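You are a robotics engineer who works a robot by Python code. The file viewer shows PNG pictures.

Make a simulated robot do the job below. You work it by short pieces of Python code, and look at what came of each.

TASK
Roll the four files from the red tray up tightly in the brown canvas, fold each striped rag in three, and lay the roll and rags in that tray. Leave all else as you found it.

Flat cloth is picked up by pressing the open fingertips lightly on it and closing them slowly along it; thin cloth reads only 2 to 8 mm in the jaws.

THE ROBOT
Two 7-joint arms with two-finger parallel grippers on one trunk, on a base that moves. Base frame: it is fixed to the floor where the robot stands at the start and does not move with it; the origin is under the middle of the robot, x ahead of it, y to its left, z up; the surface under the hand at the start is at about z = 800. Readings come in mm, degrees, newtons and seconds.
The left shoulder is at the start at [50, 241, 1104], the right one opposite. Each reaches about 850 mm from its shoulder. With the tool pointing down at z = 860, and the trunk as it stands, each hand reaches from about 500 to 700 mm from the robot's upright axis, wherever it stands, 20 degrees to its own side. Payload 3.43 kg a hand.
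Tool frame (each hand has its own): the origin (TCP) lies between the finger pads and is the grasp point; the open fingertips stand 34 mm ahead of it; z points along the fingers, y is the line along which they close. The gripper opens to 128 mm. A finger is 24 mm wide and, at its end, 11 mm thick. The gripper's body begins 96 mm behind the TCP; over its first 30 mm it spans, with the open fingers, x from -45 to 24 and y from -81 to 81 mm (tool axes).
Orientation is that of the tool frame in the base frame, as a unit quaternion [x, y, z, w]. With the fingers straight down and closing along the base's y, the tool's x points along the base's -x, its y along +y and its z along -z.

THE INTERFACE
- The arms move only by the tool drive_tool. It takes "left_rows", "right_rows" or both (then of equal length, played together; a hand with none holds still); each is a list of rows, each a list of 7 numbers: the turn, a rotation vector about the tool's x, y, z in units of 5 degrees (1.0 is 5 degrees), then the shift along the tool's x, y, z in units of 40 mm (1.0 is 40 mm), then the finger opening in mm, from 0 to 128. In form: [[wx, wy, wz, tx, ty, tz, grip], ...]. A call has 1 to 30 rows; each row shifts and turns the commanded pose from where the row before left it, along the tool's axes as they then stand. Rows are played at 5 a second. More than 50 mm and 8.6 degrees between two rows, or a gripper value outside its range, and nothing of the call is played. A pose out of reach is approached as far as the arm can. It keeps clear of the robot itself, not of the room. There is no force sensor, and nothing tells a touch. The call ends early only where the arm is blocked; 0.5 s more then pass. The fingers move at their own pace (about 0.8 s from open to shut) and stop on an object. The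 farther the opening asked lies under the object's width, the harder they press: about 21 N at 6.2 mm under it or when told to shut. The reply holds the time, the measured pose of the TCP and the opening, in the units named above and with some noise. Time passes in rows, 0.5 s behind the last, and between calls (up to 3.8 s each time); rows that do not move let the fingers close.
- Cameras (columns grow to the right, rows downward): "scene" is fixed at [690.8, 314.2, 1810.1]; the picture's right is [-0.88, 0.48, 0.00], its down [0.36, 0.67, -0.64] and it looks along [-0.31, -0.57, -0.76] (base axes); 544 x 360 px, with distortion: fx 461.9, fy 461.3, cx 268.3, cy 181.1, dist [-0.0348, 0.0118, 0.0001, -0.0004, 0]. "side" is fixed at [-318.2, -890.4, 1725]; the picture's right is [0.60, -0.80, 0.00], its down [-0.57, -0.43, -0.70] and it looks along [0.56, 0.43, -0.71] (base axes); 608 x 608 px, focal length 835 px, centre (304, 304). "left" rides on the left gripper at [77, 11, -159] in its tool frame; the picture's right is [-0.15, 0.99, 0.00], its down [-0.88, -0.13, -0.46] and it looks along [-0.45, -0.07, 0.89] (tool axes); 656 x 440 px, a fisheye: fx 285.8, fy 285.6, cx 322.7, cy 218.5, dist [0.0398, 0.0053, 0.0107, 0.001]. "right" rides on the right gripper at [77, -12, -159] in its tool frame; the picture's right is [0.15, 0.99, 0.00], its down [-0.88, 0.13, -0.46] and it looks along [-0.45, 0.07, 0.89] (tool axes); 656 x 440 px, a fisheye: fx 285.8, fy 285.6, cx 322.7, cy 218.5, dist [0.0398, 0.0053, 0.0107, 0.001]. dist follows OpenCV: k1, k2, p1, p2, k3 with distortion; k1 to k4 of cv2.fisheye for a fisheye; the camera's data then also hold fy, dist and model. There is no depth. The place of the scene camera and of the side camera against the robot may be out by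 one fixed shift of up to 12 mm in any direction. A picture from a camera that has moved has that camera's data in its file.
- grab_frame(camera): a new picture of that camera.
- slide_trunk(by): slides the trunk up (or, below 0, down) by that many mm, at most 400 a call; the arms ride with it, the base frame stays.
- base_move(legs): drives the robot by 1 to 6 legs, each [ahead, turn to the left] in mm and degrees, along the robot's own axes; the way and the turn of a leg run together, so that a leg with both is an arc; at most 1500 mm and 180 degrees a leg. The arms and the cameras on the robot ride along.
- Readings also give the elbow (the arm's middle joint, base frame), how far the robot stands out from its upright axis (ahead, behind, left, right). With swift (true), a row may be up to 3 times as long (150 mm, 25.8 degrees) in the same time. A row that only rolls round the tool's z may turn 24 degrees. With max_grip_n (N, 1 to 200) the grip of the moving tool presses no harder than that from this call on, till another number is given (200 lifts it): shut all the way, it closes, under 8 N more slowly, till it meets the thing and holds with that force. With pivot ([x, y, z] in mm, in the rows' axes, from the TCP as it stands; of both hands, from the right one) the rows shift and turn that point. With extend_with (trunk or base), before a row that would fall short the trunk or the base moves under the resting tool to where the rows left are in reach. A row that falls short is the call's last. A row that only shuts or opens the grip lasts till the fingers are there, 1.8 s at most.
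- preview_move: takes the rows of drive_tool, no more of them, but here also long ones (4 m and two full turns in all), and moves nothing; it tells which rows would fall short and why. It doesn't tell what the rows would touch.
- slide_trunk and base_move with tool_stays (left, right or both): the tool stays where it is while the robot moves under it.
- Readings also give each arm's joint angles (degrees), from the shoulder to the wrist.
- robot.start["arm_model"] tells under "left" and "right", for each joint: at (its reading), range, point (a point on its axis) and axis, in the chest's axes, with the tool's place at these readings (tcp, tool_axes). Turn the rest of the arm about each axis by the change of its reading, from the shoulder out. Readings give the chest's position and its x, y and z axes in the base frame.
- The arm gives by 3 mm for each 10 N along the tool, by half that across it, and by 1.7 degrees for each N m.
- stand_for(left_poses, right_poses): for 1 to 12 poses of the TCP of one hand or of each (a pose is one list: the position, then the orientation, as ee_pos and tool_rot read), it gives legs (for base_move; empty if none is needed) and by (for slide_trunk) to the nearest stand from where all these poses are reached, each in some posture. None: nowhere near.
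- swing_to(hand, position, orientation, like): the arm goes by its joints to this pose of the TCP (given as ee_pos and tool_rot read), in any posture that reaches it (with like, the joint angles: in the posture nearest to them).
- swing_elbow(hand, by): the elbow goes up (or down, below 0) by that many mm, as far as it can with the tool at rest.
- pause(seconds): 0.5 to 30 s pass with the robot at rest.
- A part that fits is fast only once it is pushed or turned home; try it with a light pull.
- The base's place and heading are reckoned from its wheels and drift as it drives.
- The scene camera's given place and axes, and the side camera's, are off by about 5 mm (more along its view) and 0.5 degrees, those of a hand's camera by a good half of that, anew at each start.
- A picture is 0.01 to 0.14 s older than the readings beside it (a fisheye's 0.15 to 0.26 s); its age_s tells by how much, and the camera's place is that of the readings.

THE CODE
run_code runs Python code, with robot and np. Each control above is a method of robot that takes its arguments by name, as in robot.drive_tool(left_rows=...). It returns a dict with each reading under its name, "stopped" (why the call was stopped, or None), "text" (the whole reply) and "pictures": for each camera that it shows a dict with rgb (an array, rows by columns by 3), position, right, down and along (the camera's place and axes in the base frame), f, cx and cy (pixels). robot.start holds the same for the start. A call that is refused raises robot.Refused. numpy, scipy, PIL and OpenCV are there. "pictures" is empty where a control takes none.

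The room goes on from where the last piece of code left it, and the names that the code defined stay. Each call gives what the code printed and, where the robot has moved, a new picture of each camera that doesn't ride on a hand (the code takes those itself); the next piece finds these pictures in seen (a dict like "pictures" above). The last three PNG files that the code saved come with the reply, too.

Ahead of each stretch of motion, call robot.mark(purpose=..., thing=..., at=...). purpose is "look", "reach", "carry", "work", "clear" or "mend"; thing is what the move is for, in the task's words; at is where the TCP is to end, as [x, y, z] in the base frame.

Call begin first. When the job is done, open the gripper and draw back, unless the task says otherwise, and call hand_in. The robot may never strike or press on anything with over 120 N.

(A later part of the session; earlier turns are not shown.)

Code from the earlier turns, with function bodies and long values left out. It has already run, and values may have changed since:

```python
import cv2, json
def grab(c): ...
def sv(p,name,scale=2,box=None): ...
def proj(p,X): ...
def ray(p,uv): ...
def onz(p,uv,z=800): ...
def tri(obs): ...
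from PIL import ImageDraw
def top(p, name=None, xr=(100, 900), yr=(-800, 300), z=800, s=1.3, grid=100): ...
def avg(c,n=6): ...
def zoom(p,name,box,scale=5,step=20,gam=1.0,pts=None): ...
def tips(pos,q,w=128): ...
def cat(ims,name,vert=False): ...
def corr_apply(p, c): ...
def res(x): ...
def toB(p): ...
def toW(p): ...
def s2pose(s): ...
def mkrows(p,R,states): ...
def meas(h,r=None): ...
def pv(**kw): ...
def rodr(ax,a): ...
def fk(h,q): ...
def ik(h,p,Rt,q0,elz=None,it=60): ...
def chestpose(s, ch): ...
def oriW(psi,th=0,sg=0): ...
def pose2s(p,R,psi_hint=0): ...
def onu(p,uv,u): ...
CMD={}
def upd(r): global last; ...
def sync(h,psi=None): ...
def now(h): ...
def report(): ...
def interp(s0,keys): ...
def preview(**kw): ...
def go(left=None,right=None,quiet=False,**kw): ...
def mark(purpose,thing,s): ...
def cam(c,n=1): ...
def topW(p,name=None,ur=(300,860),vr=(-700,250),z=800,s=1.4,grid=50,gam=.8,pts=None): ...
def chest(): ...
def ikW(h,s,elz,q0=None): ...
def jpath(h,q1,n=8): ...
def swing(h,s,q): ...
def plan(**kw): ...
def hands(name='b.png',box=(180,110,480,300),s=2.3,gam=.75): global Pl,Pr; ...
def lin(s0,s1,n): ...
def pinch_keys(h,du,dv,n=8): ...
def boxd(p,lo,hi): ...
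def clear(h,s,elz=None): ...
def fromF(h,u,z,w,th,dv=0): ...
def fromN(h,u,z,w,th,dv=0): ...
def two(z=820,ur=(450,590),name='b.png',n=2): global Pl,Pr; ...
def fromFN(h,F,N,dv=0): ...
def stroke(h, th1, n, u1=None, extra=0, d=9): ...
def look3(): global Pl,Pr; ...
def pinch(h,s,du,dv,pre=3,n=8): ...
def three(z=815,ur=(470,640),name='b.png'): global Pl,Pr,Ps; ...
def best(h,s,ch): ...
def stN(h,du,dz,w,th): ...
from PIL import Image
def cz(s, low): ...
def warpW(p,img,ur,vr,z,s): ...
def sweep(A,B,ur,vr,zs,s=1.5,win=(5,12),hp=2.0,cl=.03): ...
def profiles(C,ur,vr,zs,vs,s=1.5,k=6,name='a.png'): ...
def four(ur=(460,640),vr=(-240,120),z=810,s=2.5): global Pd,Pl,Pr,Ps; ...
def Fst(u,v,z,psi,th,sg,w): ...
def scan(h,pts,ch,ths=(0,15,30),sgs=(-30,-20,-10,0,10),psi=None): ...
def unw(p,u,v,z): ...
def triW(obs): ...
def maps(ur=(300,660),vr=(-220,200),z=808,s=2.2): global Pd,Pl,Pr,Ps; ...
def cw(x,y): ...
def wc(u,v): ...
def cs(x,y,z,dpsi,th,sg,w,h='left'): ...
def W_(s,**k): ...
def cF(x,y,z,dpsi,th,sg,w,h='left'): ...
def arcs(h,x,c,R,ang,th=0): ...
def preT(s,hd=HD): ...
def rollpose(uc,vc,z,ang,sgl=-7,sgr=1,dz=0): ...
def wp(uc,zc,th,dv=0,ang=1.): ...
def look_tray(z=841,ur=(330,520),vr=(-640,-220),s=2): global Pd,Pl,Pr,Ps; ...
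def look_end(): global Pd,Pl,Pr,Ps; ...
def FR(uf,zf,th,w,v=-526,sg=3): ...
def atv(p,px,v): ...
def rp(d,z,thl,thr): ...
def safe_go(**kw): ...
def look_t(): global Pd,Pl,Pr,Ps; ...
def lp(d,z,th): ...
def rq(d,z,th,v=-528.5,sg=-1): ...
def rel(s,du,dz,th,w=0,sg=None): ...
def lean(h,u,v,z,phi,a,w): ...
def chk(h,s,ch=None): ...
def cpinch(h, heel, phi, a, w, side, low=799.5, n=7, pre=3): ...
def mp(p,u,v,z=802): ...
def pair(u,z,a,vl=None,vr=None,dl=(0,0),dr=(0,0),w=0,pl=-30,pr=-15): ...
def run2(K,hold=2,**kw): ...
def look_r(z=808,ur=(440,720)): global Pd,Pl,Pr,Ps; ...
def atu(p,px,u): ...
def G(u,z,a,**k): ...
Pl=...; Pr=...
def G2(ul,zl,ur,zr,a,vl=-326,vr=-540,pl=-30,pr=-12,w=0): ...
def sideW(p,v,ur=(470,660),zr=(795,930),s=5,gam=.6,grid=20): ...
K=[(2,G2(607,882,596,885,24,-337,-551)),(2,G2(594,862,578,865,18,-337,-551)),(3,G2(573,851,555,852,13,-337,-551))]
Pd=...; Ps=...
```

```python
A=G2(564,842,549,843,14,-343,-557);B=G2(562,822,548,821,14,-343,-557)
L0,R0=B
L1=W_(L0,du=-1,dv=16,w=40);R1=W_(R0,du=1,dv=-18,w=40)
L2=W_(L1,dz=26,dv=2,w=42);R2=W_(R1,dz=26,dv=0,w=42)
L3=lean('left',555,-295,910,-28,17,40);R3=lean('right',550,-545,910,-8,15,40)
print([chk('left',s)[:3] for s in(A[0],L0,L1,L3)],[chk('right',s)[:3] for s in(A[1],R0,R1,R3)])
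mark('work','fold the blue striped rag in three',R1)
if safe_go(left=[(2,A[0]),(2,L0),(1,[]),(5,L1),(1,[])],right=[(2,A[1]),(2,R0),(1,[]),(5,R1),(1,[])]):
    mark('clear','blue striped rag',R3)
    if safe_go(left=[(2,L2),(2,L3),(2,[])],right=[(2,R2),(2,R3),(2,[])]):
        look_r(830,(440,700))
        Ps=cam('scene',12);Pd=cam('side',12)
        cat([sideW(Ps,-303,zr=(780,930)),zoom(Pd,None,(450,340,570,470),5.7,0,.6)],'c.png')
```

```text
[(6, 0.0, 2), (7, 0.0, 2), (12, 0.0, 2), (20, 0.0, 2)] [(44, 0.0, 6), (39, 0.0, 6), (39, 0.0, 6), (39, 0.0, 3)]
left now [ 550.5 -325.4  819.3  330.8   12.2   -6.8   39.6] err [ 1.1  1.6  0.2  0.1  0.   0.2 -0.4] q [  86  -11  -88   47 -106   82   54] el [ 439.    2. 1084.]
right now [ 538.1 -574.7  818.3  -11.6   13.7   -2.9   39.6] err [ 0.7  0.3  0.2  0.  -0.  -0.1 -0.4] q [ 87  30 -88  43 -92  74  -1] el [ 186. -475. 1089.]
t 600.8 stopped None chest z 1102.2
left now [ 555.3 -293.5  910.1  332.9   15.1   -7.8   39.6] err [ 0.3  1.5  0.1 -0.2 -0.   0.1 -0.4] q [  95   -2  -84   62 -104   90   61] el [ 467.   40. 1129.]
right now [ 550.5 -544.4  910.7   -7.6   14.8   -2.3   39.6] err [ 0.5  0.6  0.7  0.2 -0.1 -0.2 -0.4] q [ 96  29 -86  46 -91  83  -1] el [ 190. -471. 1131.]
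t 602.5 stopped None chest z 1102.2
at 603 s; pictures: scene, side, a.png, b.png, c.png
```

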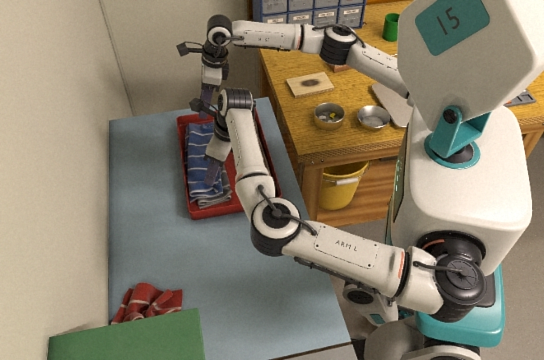

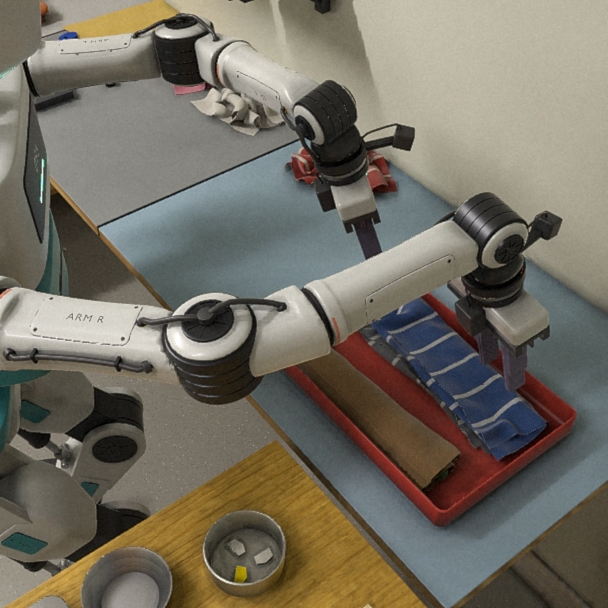

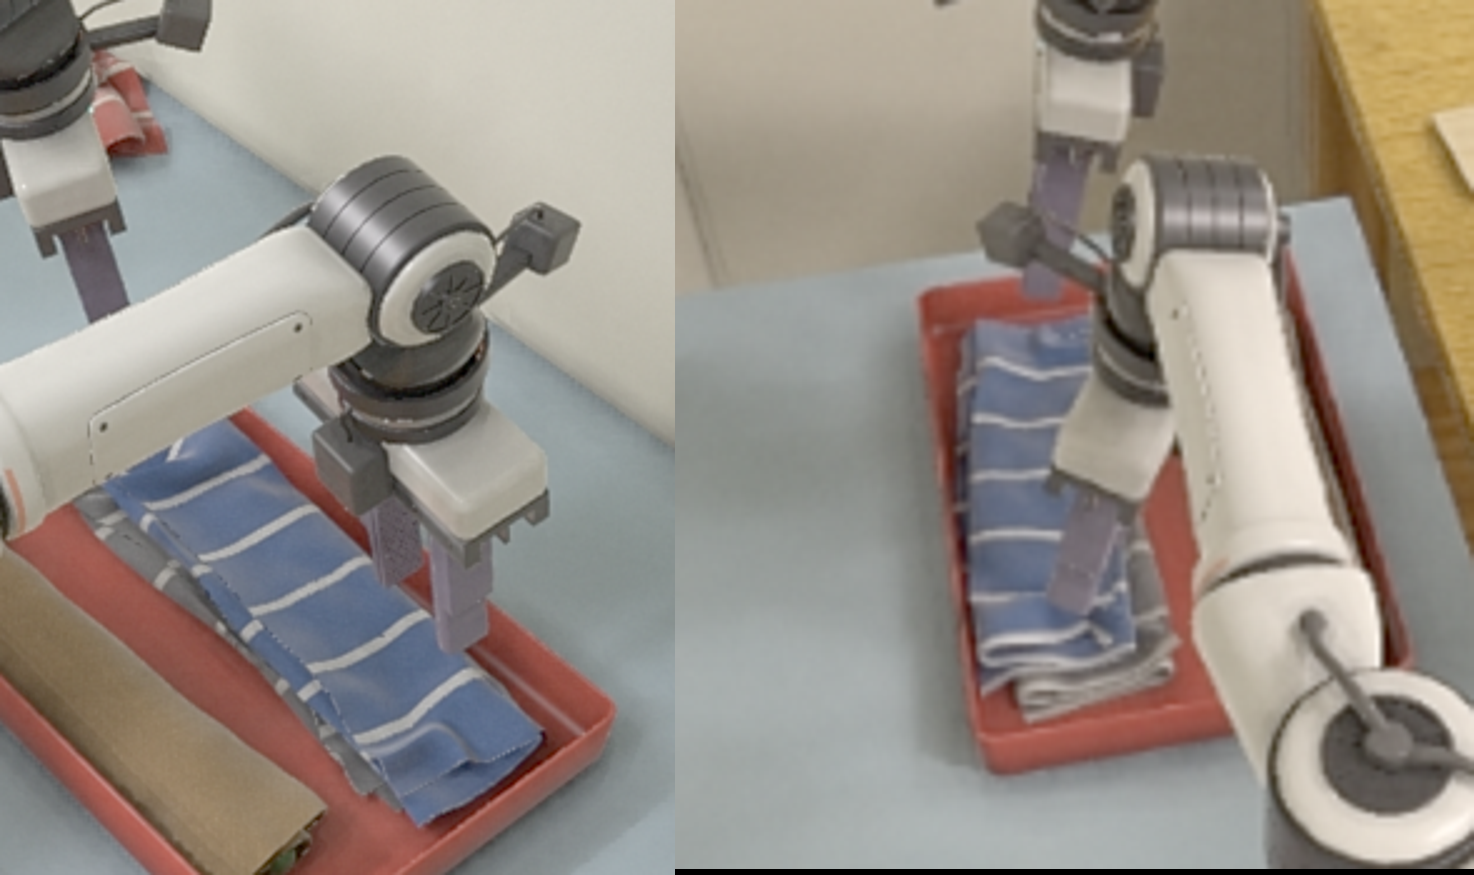

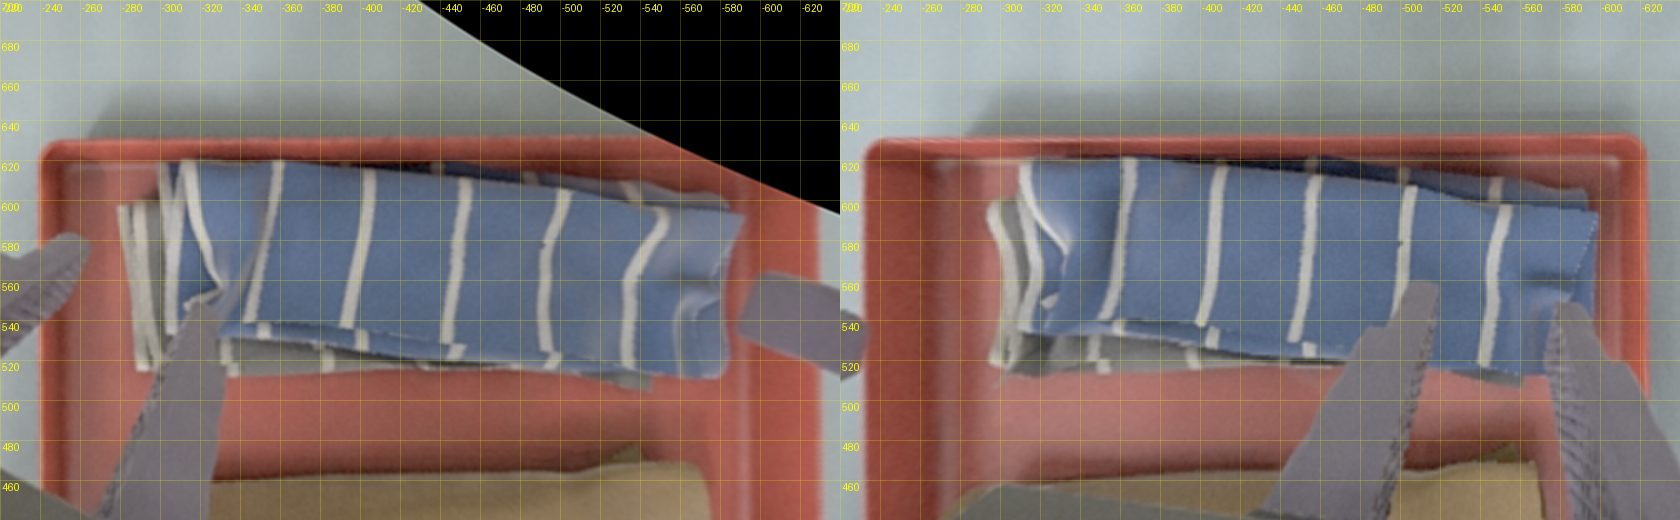

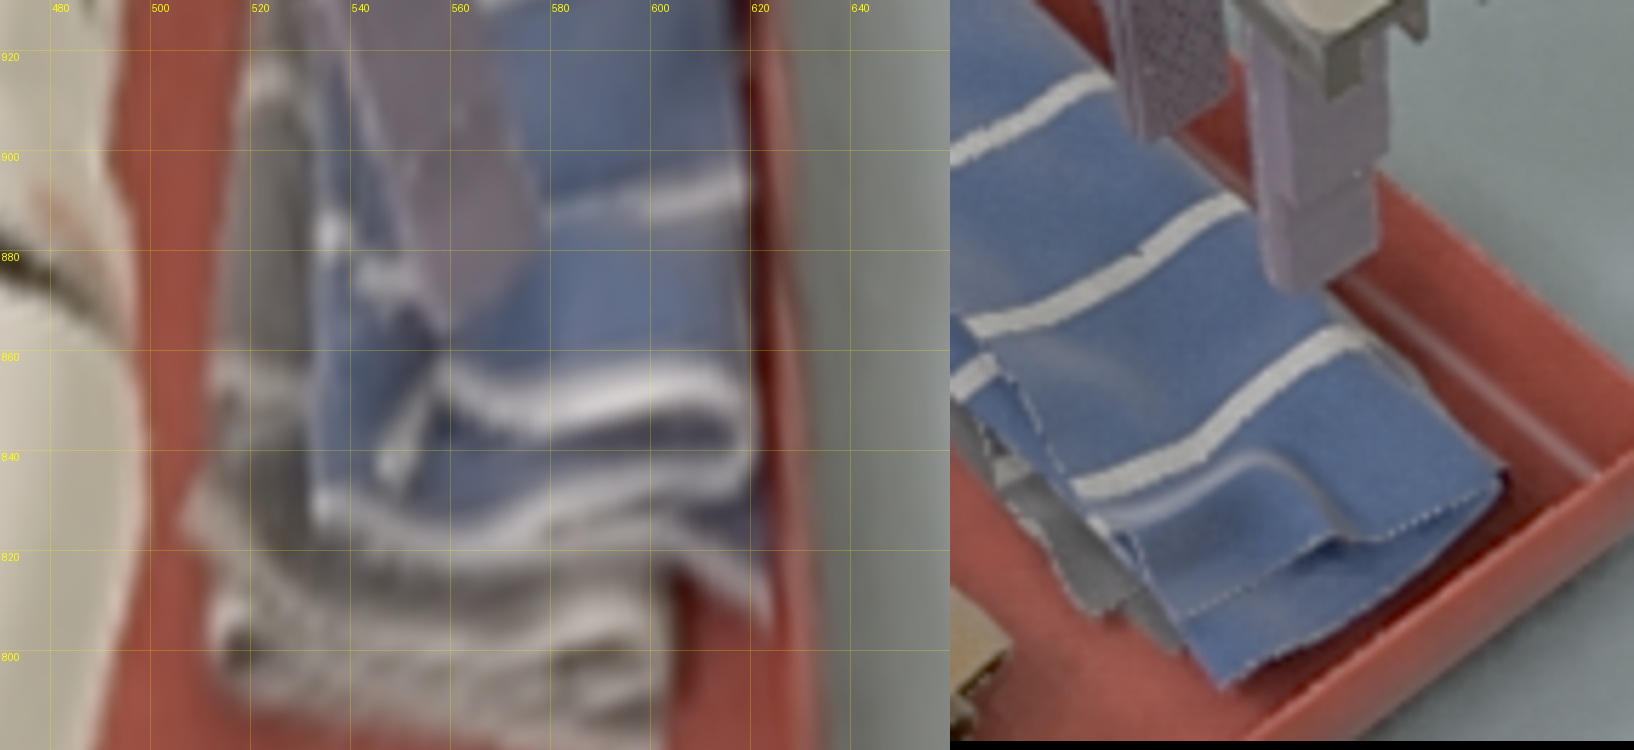

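```python
Pl=cam('left',8);Pd=cam('side',12)
cat([topW(p,None,ur=(630,860),vr=(-110,140),z=803,s=3.4,grid=20,gam=.6) for p in (Pl,Pd)],'a.png')
for ph in(0,8,15,22,30):
    print(ph,[(a,chk('right',lean('right',688,-28,807,ph,a,36))[:3]) for a in(30,35,40,45,50)])
for ph in(-12,0,10):
    print(ph,[chk('right',lean('right',u,-550,z,ph,a,0))[:3] for u,z,a in[(648,1085,40),(410,960,18),(590,910,28),(540,835,14)]])
```

```text
0 [(30, (-7, 0.0, 2)), (35, (-1, 0.0, 2)), (40, (2, 0.0, 2)), (45, (5, 0.0, 2)), (50, (7, 0.0, 5))]
8 [(30, (-3, 0.0, 2)), (35, (2, 0.0, 2)), (40, (6, 0.0, 2)), (45, (9, 0.0, 2)), (50, (11, 0.0, 5))]
15 [(30, (-1, 0.0, 2)), (35, (5, 0.0, 2)), (40, (9, 0.0, 2)), (45, (12, 0.0, 2)), (50, (15, 0.0, 2))]
22 [(30, (0, 0.0, 2)), (35, (6, 0.0, 2)), (40, (11, 0.0, 2)), (45, (14, 0.0, 2)), (50, (17, 0.0, 2))]
30 [(30, (0, 0.0, 2)), (35, (7, 0.0, 2)), (40, (12, 0.0, 2)), (45, (16, 0.0, 2)), (50, (19, 0.0, 2))]
-12 [(35, 0.0, 4), (33, 0.0, 6), (48, 0.0, 6), (43, 0.0, 3)]
0 [(21, 0.0, 4), (34, 0.0, 6), (48, 0.0, 6), (42, 0.0, 3)]
10 [(3, 18.0, 5), (33, 0.0, 6), (41, 0.0, 4), (40, 0.0, 3)]
at 603 s; pictures: a.png
```

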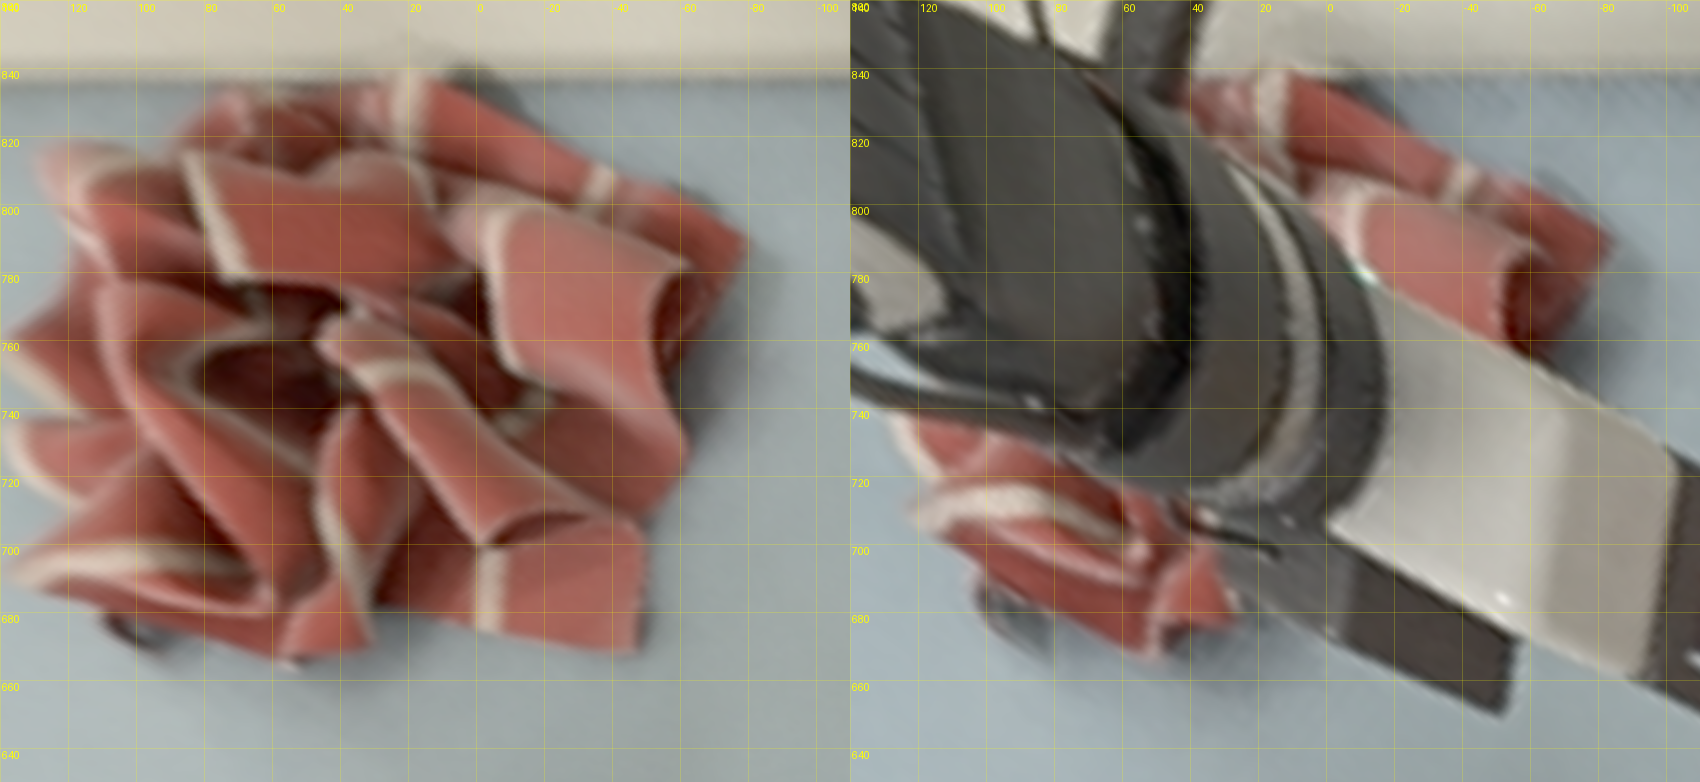

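```python
hr=lean('right',655,-30,845,7,45,34); hl=lean('left',590,150,880,-22,20,36)
print(chk('right',hr),chk('left',hl),clear('left',hl))
mid=lean('right',610,-260,905,2,33,36)
mark('reach','red striped rag',hr)
if safe_go(left=[(12,hl),(5,[])],right=[(8,mid),(6,hr),(3,[])]):
    Pr=cam('right',6);Pl=cam('left',6)
    cat([topW(p,None,ur=(630,850),vr=(-100,150),z=803,s=3.4,grid=20,gam=.6) for p in (Pl,Pr)],'a.png')
    cat([zoom(Pl,None,(200,0,610,310),2.2,0,.6),zoom(Pr,None,(100,20,510,330),2.2,0,.6)],'b.png')
```

```text
(14, 0.0, 2, -60, [79, -9, -90, 75, -140, 63, 61]) (16, 0.0, 4, -60, [32, 76, -20, 128, -106, 94, 45]) {'shelf': 0, 'wall': 206, 'lowz': 987, 'err': 0.0, 'margin': (15, 4), 'q': [132, 83, -127, 128, -99, 77, 49]}
stretched 1.05
stretched 1.05
left now [589.4 151.7 879.9 339.3  18.9  -7.5  35.6] err [-0.6  1.7 -0.1  0.1  0.2 -0.2 -0.4] q [  86   85  -79  128 -101   82   48] el [ 380.  460. 1103.]
right now [655.1 -29.7 845.    5.1  44.9   4.7  34.4] err [ 0.1  0.3 -0.   0.2  0.1 -0.3  0.4] q [  85   -9  -97   75 -135   59   66] el [ 297. -298. 1073.]
t 606.2 stopped None chest z 1103.0
at 606 s; pictures: scene, side, a.png, b.png
```

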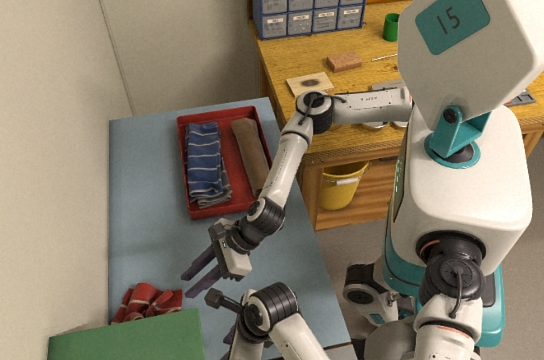

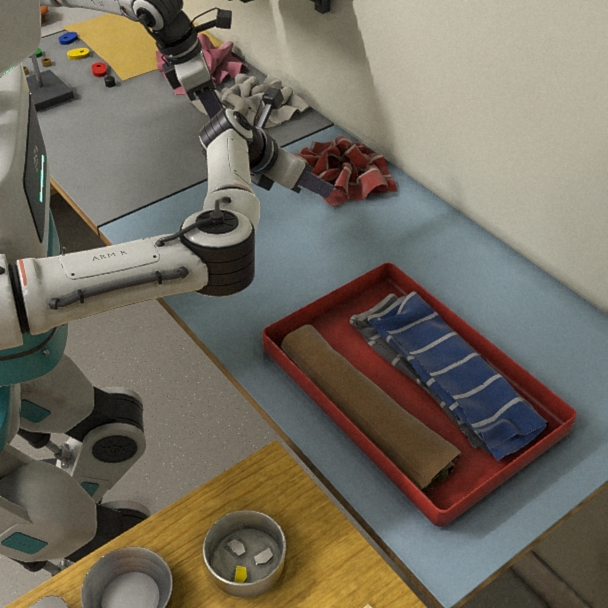

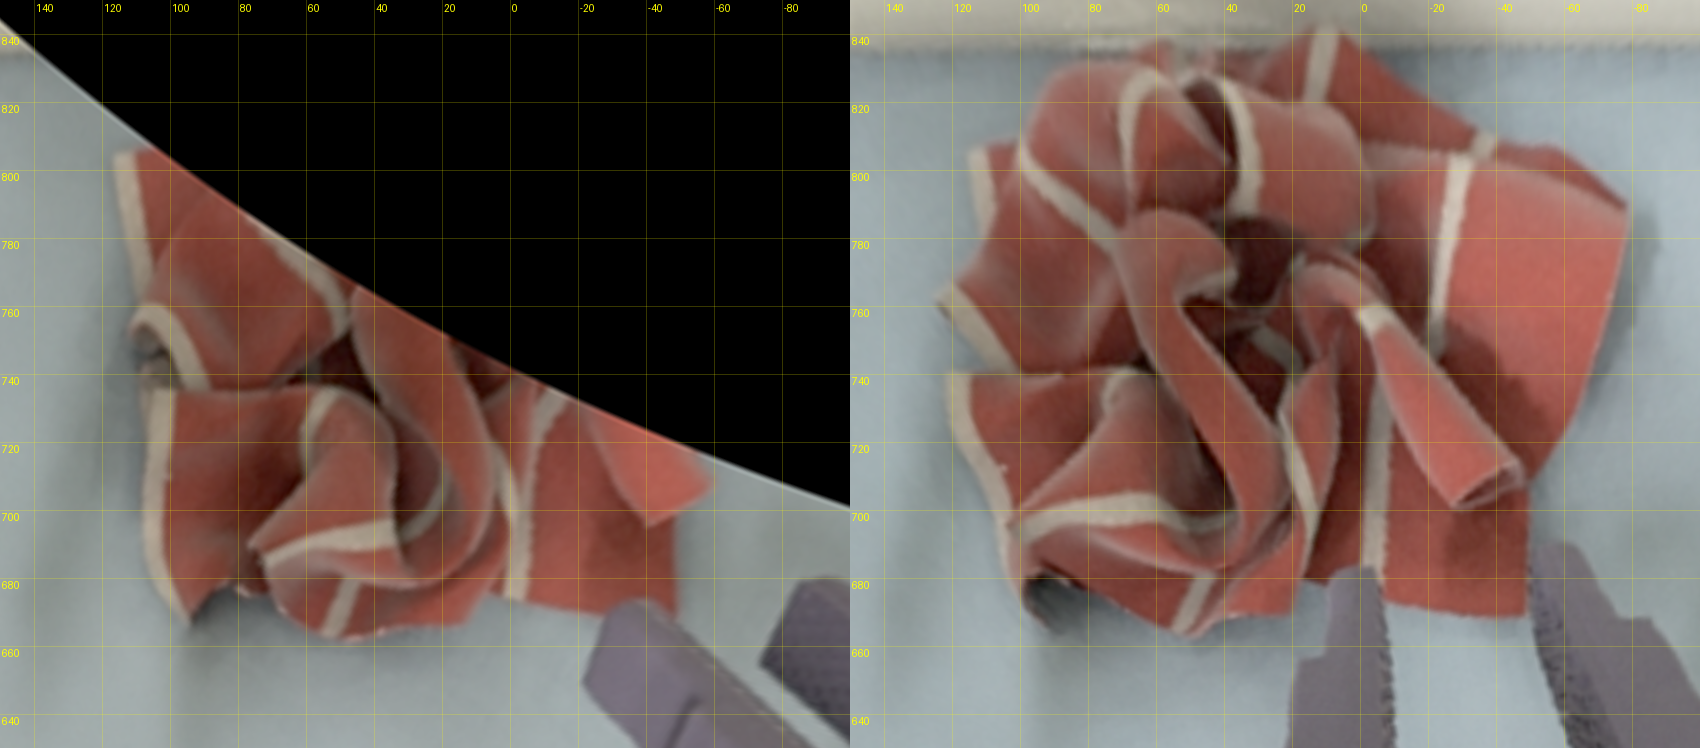

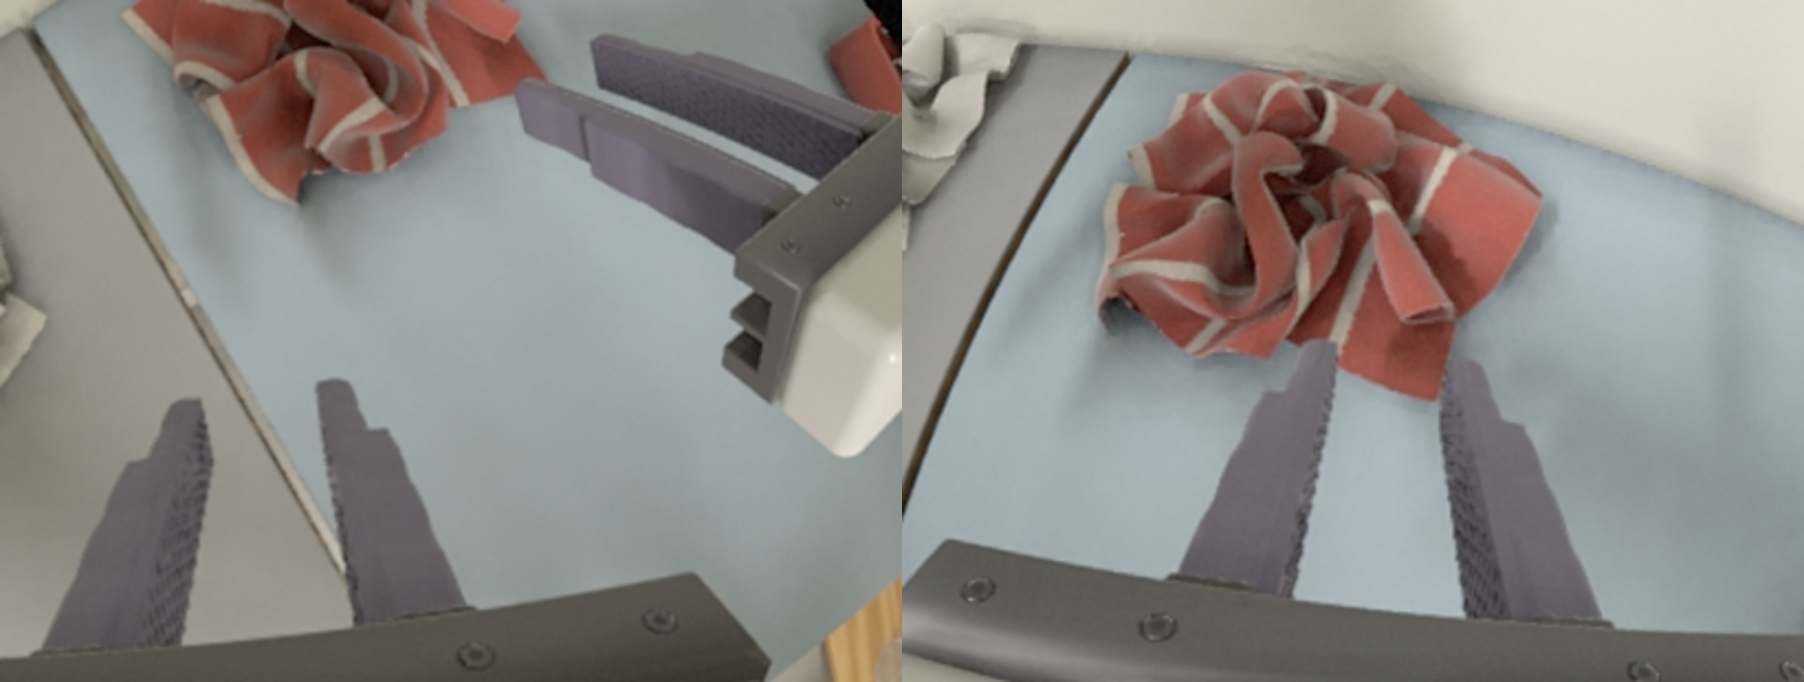

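```python
s,keys=cpinch('right',(679.5,-28),4,46,32,+1)
print(np.round(s,1),chk('right',s),chk('right',keys[-2][1]))
mark('reach','red striped rag',s)
ok=safe_go(right=[(2,W_(s,dz=10,du=-5))]+keys[1:],max_grip_n=200)
if ok:
    Pr=cam('right',6);Pl=cam('left',6)
    cat([zoom(Pl,None,(280,0,530,160),3.6,0,.6),zoom(Pr,None,(180,70,430,260),3.6,0,.6)],'b.png')
```

```text
[687.8 -27.4 808.1   2.8  45.9   2.9  32. ] (7, 0.0, 2, -60, [79, -16, -97, 61, -139, 55, 65]) (5, 0.0, 2, -60, [79, -18, -97, 59, -139, 55, 65])
left now [589.2 151.7 880.1 339.3  18.9  -7.5  35.6] err [-0.8  1.7  0.1  0.1  0.2 -0.2 -0.4] q [  86   85  -79  128 -101   82   48] el [ 380.  460. 1103.]
right now [687.9 -16.2 810.    3.   46.5   3.    2.4] err [ 1.1 -3.7  1.9  0.2  0.5  0.2  2.4] q [  80  -17  -99   60 -138   54   66] el [ 300. -254. 1049.]
t 609.1 stopped None chest z 1103.0
at 609 s; pictures: scene, side, b.png
```

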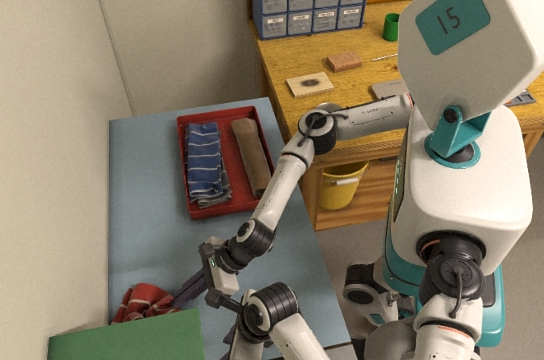

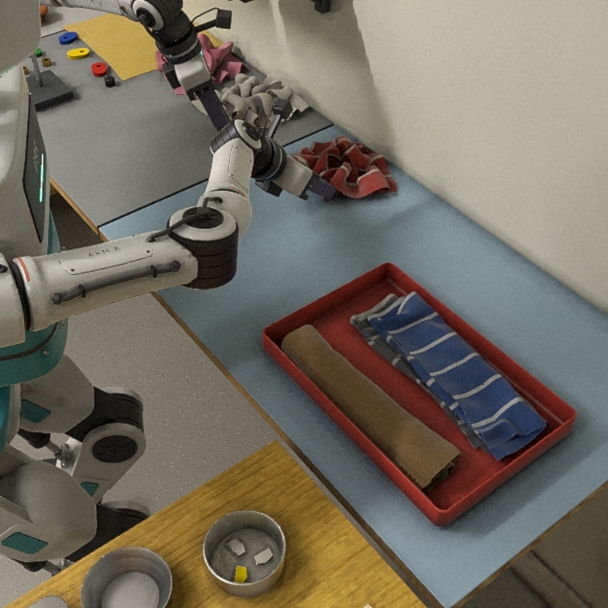

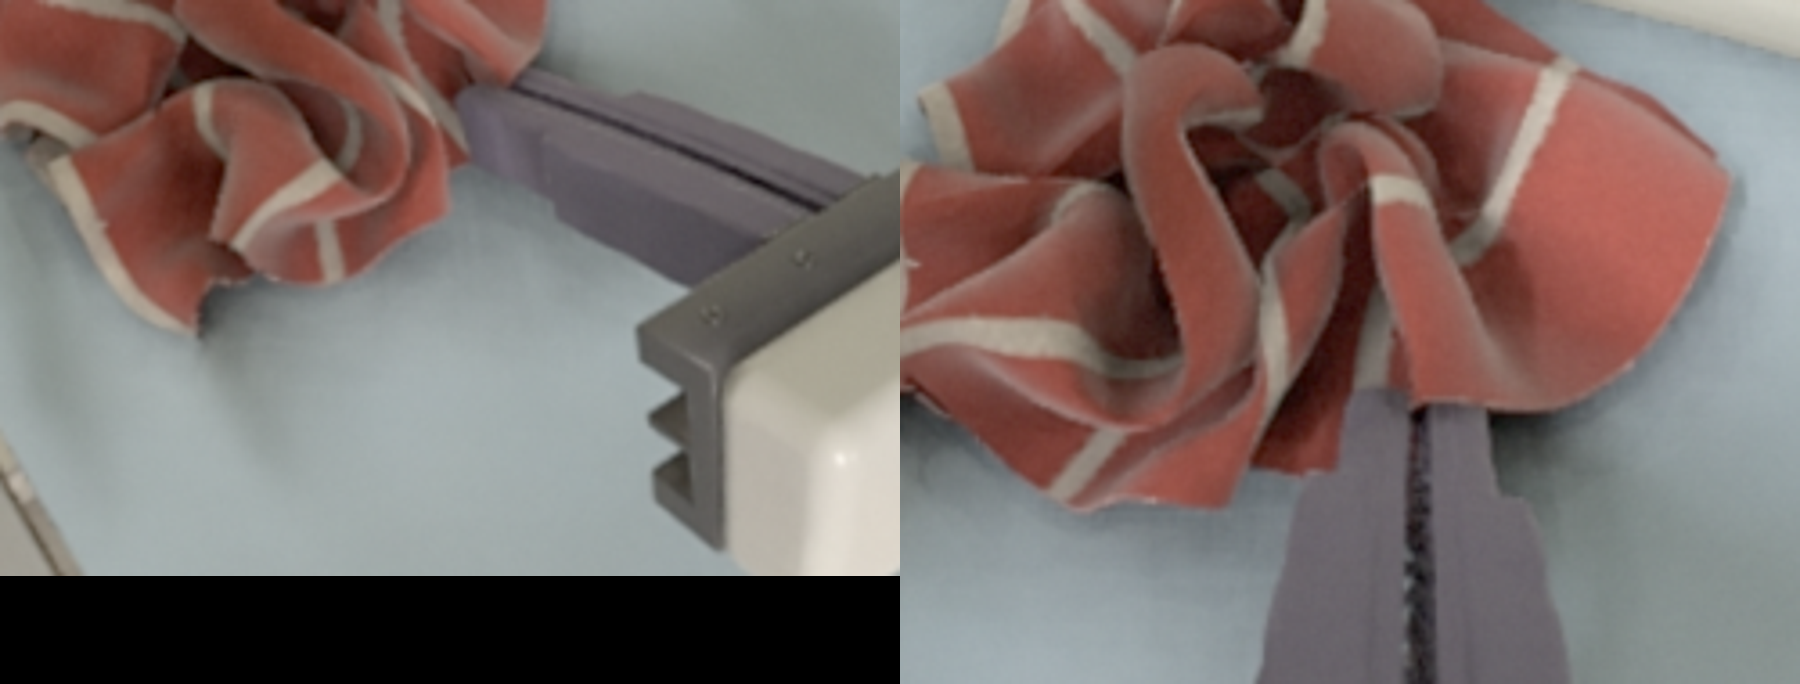

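```python
s0=list(CMD['right'])
s1=W_(s0,dz=14,dv=-10,du=-10); s2=lean('right',618,-200,830,4,38,0)
hl=lean('left',600,70,880,-20,22,36)
print(chk('right',s2),chk('left',hl),clear('left',hl))
mark('work','spread the red striped rag',s2)
if safe_go(right=[(2,s1),(9,s2),(3,[])],left=[(5,[]),(5,hl),(4,[])]):
    Pr=cam('right',6);Pl=cam('left',6)
    cat([topW(p,None,ur=(560,850),vr=(-230,140),z=803,s=2.4,grid=20,gam=.6) for p in (Pl,Pr)],'a.png')
    cat([zoom(Pl,None,(200,0,610,310),2.2,0,.6),zoom(Pr,None,(50,20,460,330),2.2,0,.6)],'b.png')
```

```text
(39, 0.0, 2, -20, [87, 16, -97, 89, -124, 57, 56]) (19, 0.0, 4, 60, [119, 66, -117, 125, -101, 73, 65]) {'shelf': 57, 'wall': 204, 'lowz': 984, 'err': 0.0, 'margin': (19, 4), 'q': [89, 68, -83, 125, -106, 85, 62]}
left now [599.6  71.5 880.4 341.1  20.8  -7.3  35.6] err [-0.4  1.5  0.4 -0.2  0.   0.1 -0.4] q [  86   68  -79  125 -107   87   62] el [ 446.  398. 1094.]
right now [ 618.5 -203.4  830.     3.1   38.     2.5    2.4] err [ 0.5 -3.4  0.  -0.   0.   0.   2.4] q [  88   16  -98   90 -123   56   56] el [ 240. -422. 1088.]
t 612.0 stopped None chest z 1100.6
at 612 s; pictures: scene, side, a.png, b.png
```

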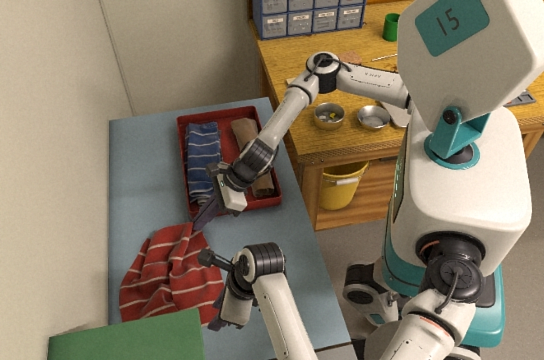

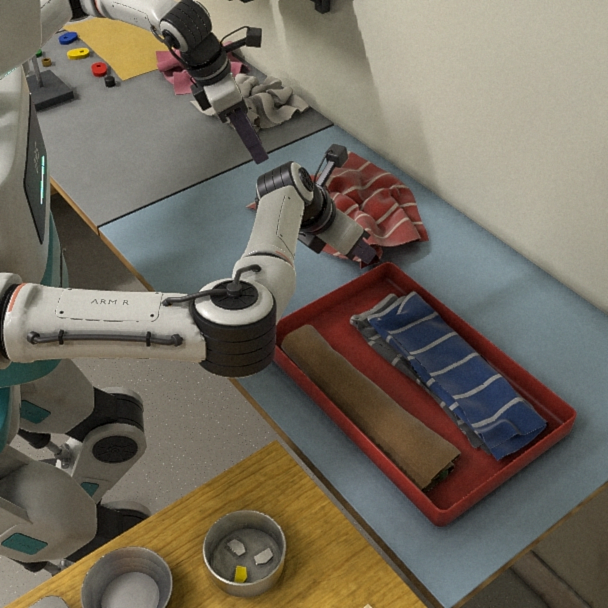

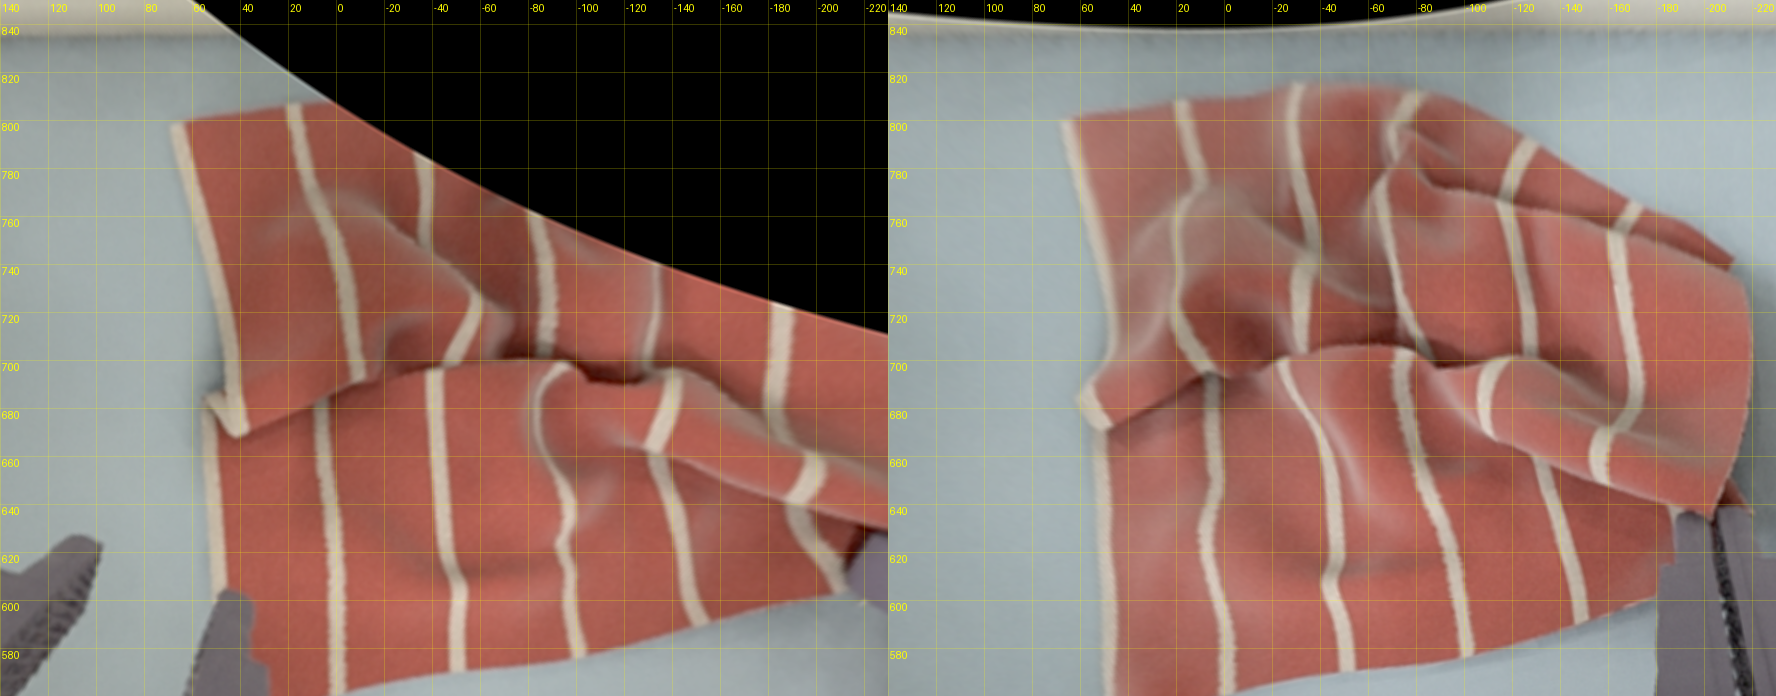

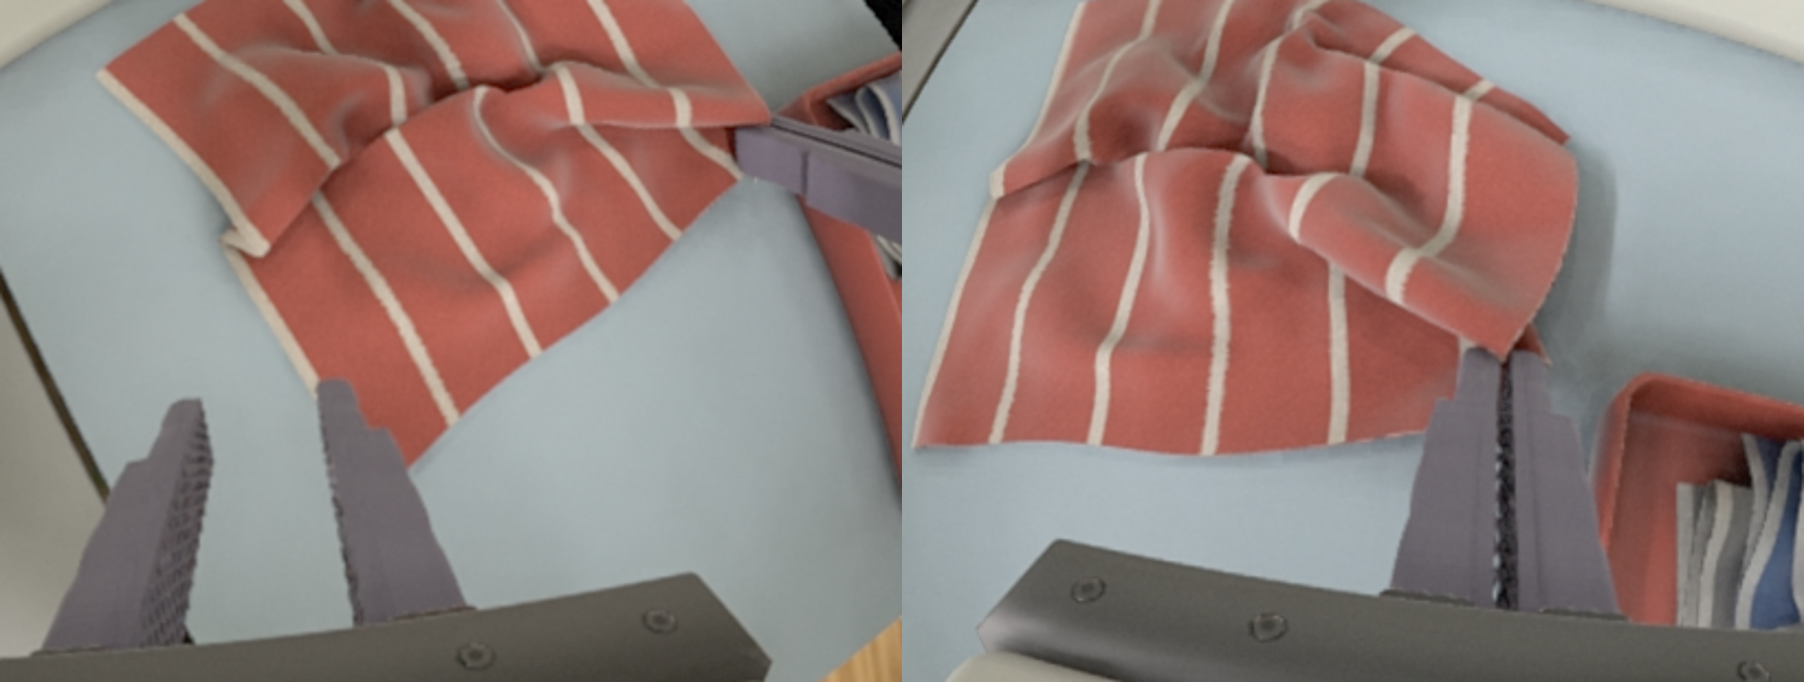

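```python
Pr=cam('right',12);Pl=cam('left',12);Ps=cam('scene',12);Pd=cam('side',12)
cat([zoom(Pr,None,(290,145,360,215),9,0,.6),zoom(Pl,None,(515,30,585,100),9,0,.6),zoom(Ps,None,(175,205,215,245),15.75,0,.6)],'a.png')
cat([topW(p,None,ur=(520,640),vr=(-40,90),z=802,s=4,grid=10,gam=.6) for p in (Pl,Pr,Pd)],'b.png')
```

```text
at 612 s; pictures: a.png, b.png
```

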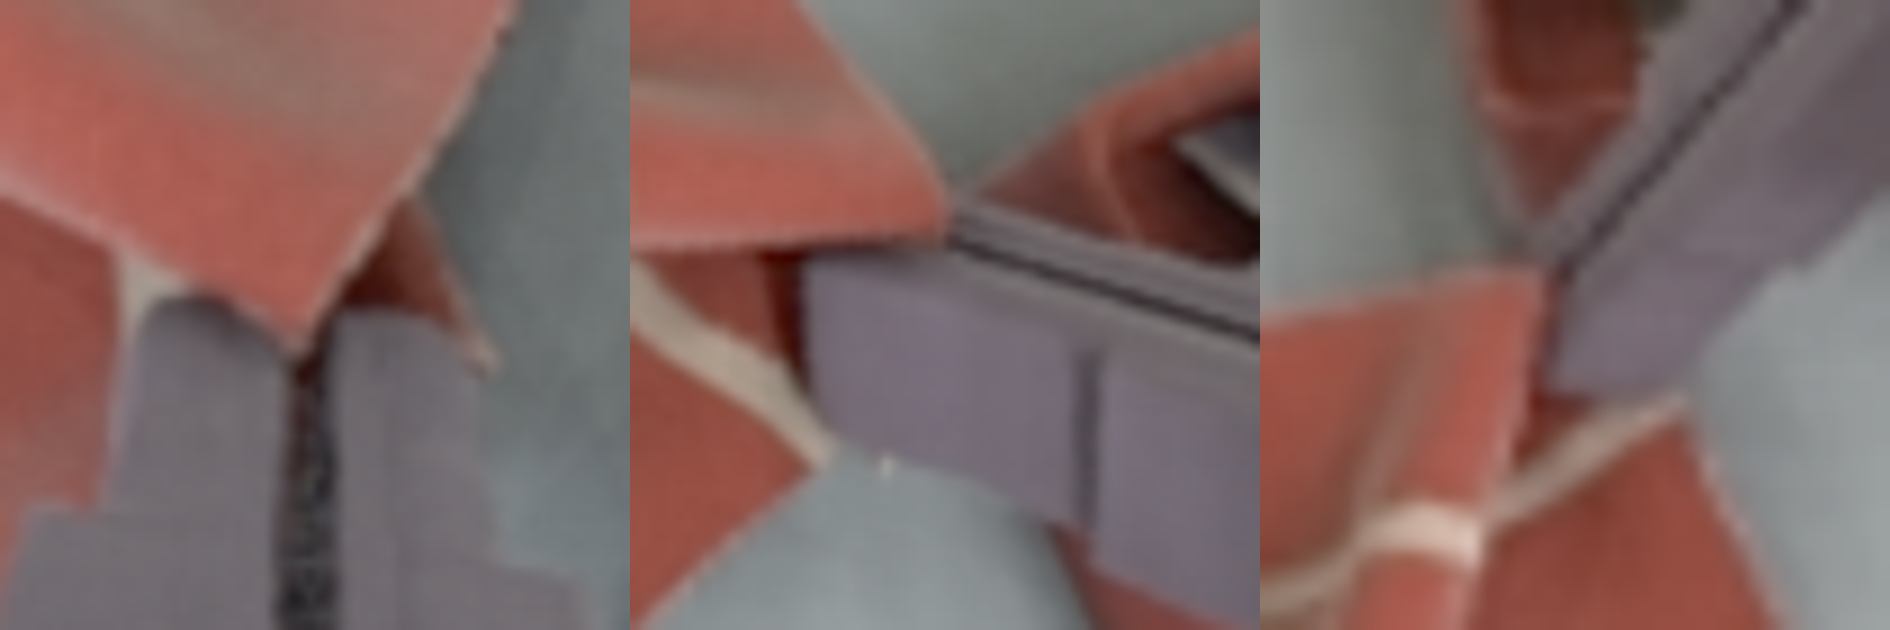

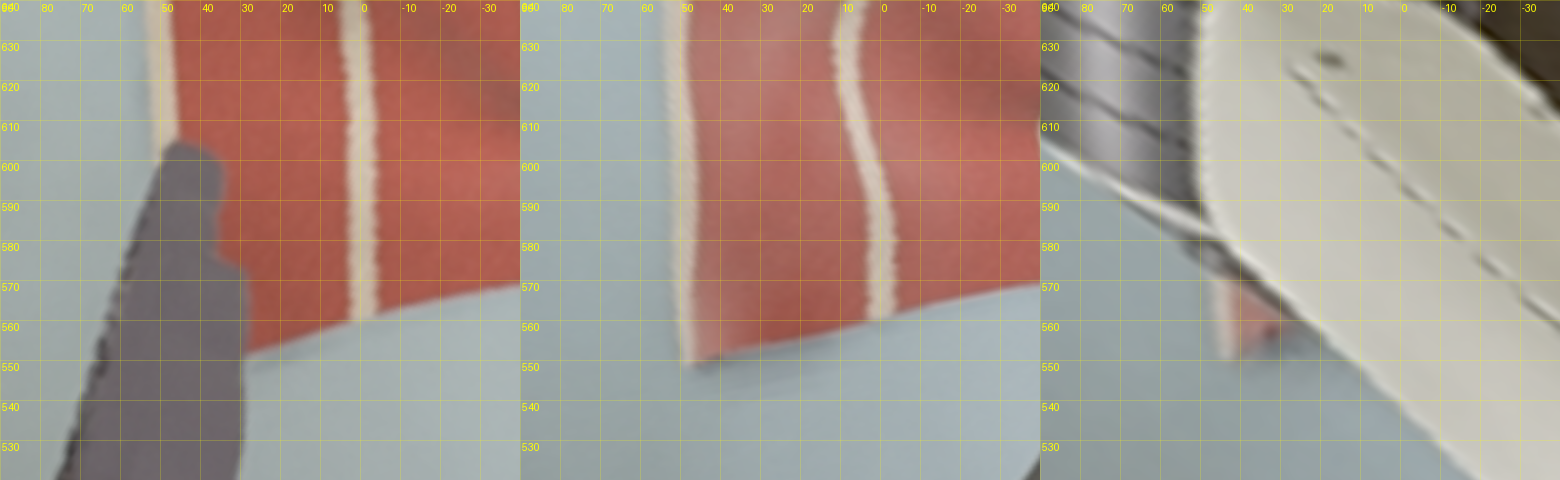

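```python
def heelpose(h,heel,phi,a,w,low):
    f=np.radians(phi); d=np.array([np.cos(f),np.sin(f)])
    c=np.array(heel)+12*np.cos(np.radians(a))*d
    s=lean(h,c[0],c[1],0,phi,a,w); s[2]=cz(s,low); return s
a0=heelpose('right',(600,-190),4,36,0,800)
a1=heelpose('right',(600,-196),4,36,15,799.5)
a2=heelpose('right',(552,-194),4,27,15,799.5)
hl=lean('left',552,32,855,-8,20,36)
print(chk('right',a2),chk('left',hl),clear('left',hl))
mark('mend','red striped rag',a2)
if safe_go(right=[(2,a0),(1,[]),(2,a1),(2,[]),(5,a2),(3,[])],left=[(5,[]),(5,hl),(5,[])]):
    Pr=cam('right',6);Pl=cam('left',6)
    cat([topW(p,None,ur=(500,790),vr=(-250,120),z=803,s=2.4,grid=20,gam=.6) for p in (Pl,Pr)],'a.png')
    cat([zoom(Pl,None,(200,0,610,310),2.2,0,.6),zoom(Pr,None,(200,60,430,260),3.4,0,.6)],'b.png')
```

```text
(39, 0.0, 2, -60, [78, 16, -86, 93, -121, 73, 49]) (16, 0.0, 4, -20, [83, 56, -81, 128, -111, 94, 88]) {'shelf': 89, 'wall': 250, 'lowz': 962, 'err': 0.0, 'margin': (15, 4), 'q': [87, 56, -85, 128, -110, 93, 89]}
left now [551.6  33.5 855.7 352.5  20.1  -2.6  35.6] err [-0.4  1.5  0.7  0.1  0.2  0.2 -0.4] q [  86   56  -83  129 -110   94   88] el [ 481.  345. 1088.]
right now [ 564.5 -196.3  806.8    3.6   27.5    1.9   15.4] err [ 1.8 -3.   1.8  0.   0.6  0.   0.4] q [  88   16  -98   93 -114   64   54] el [ 238. -424. 1089.]
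t 615.1 stopped None chest z 1100.8
at 615 s; pictures: scene, side, a.png, b.png
```

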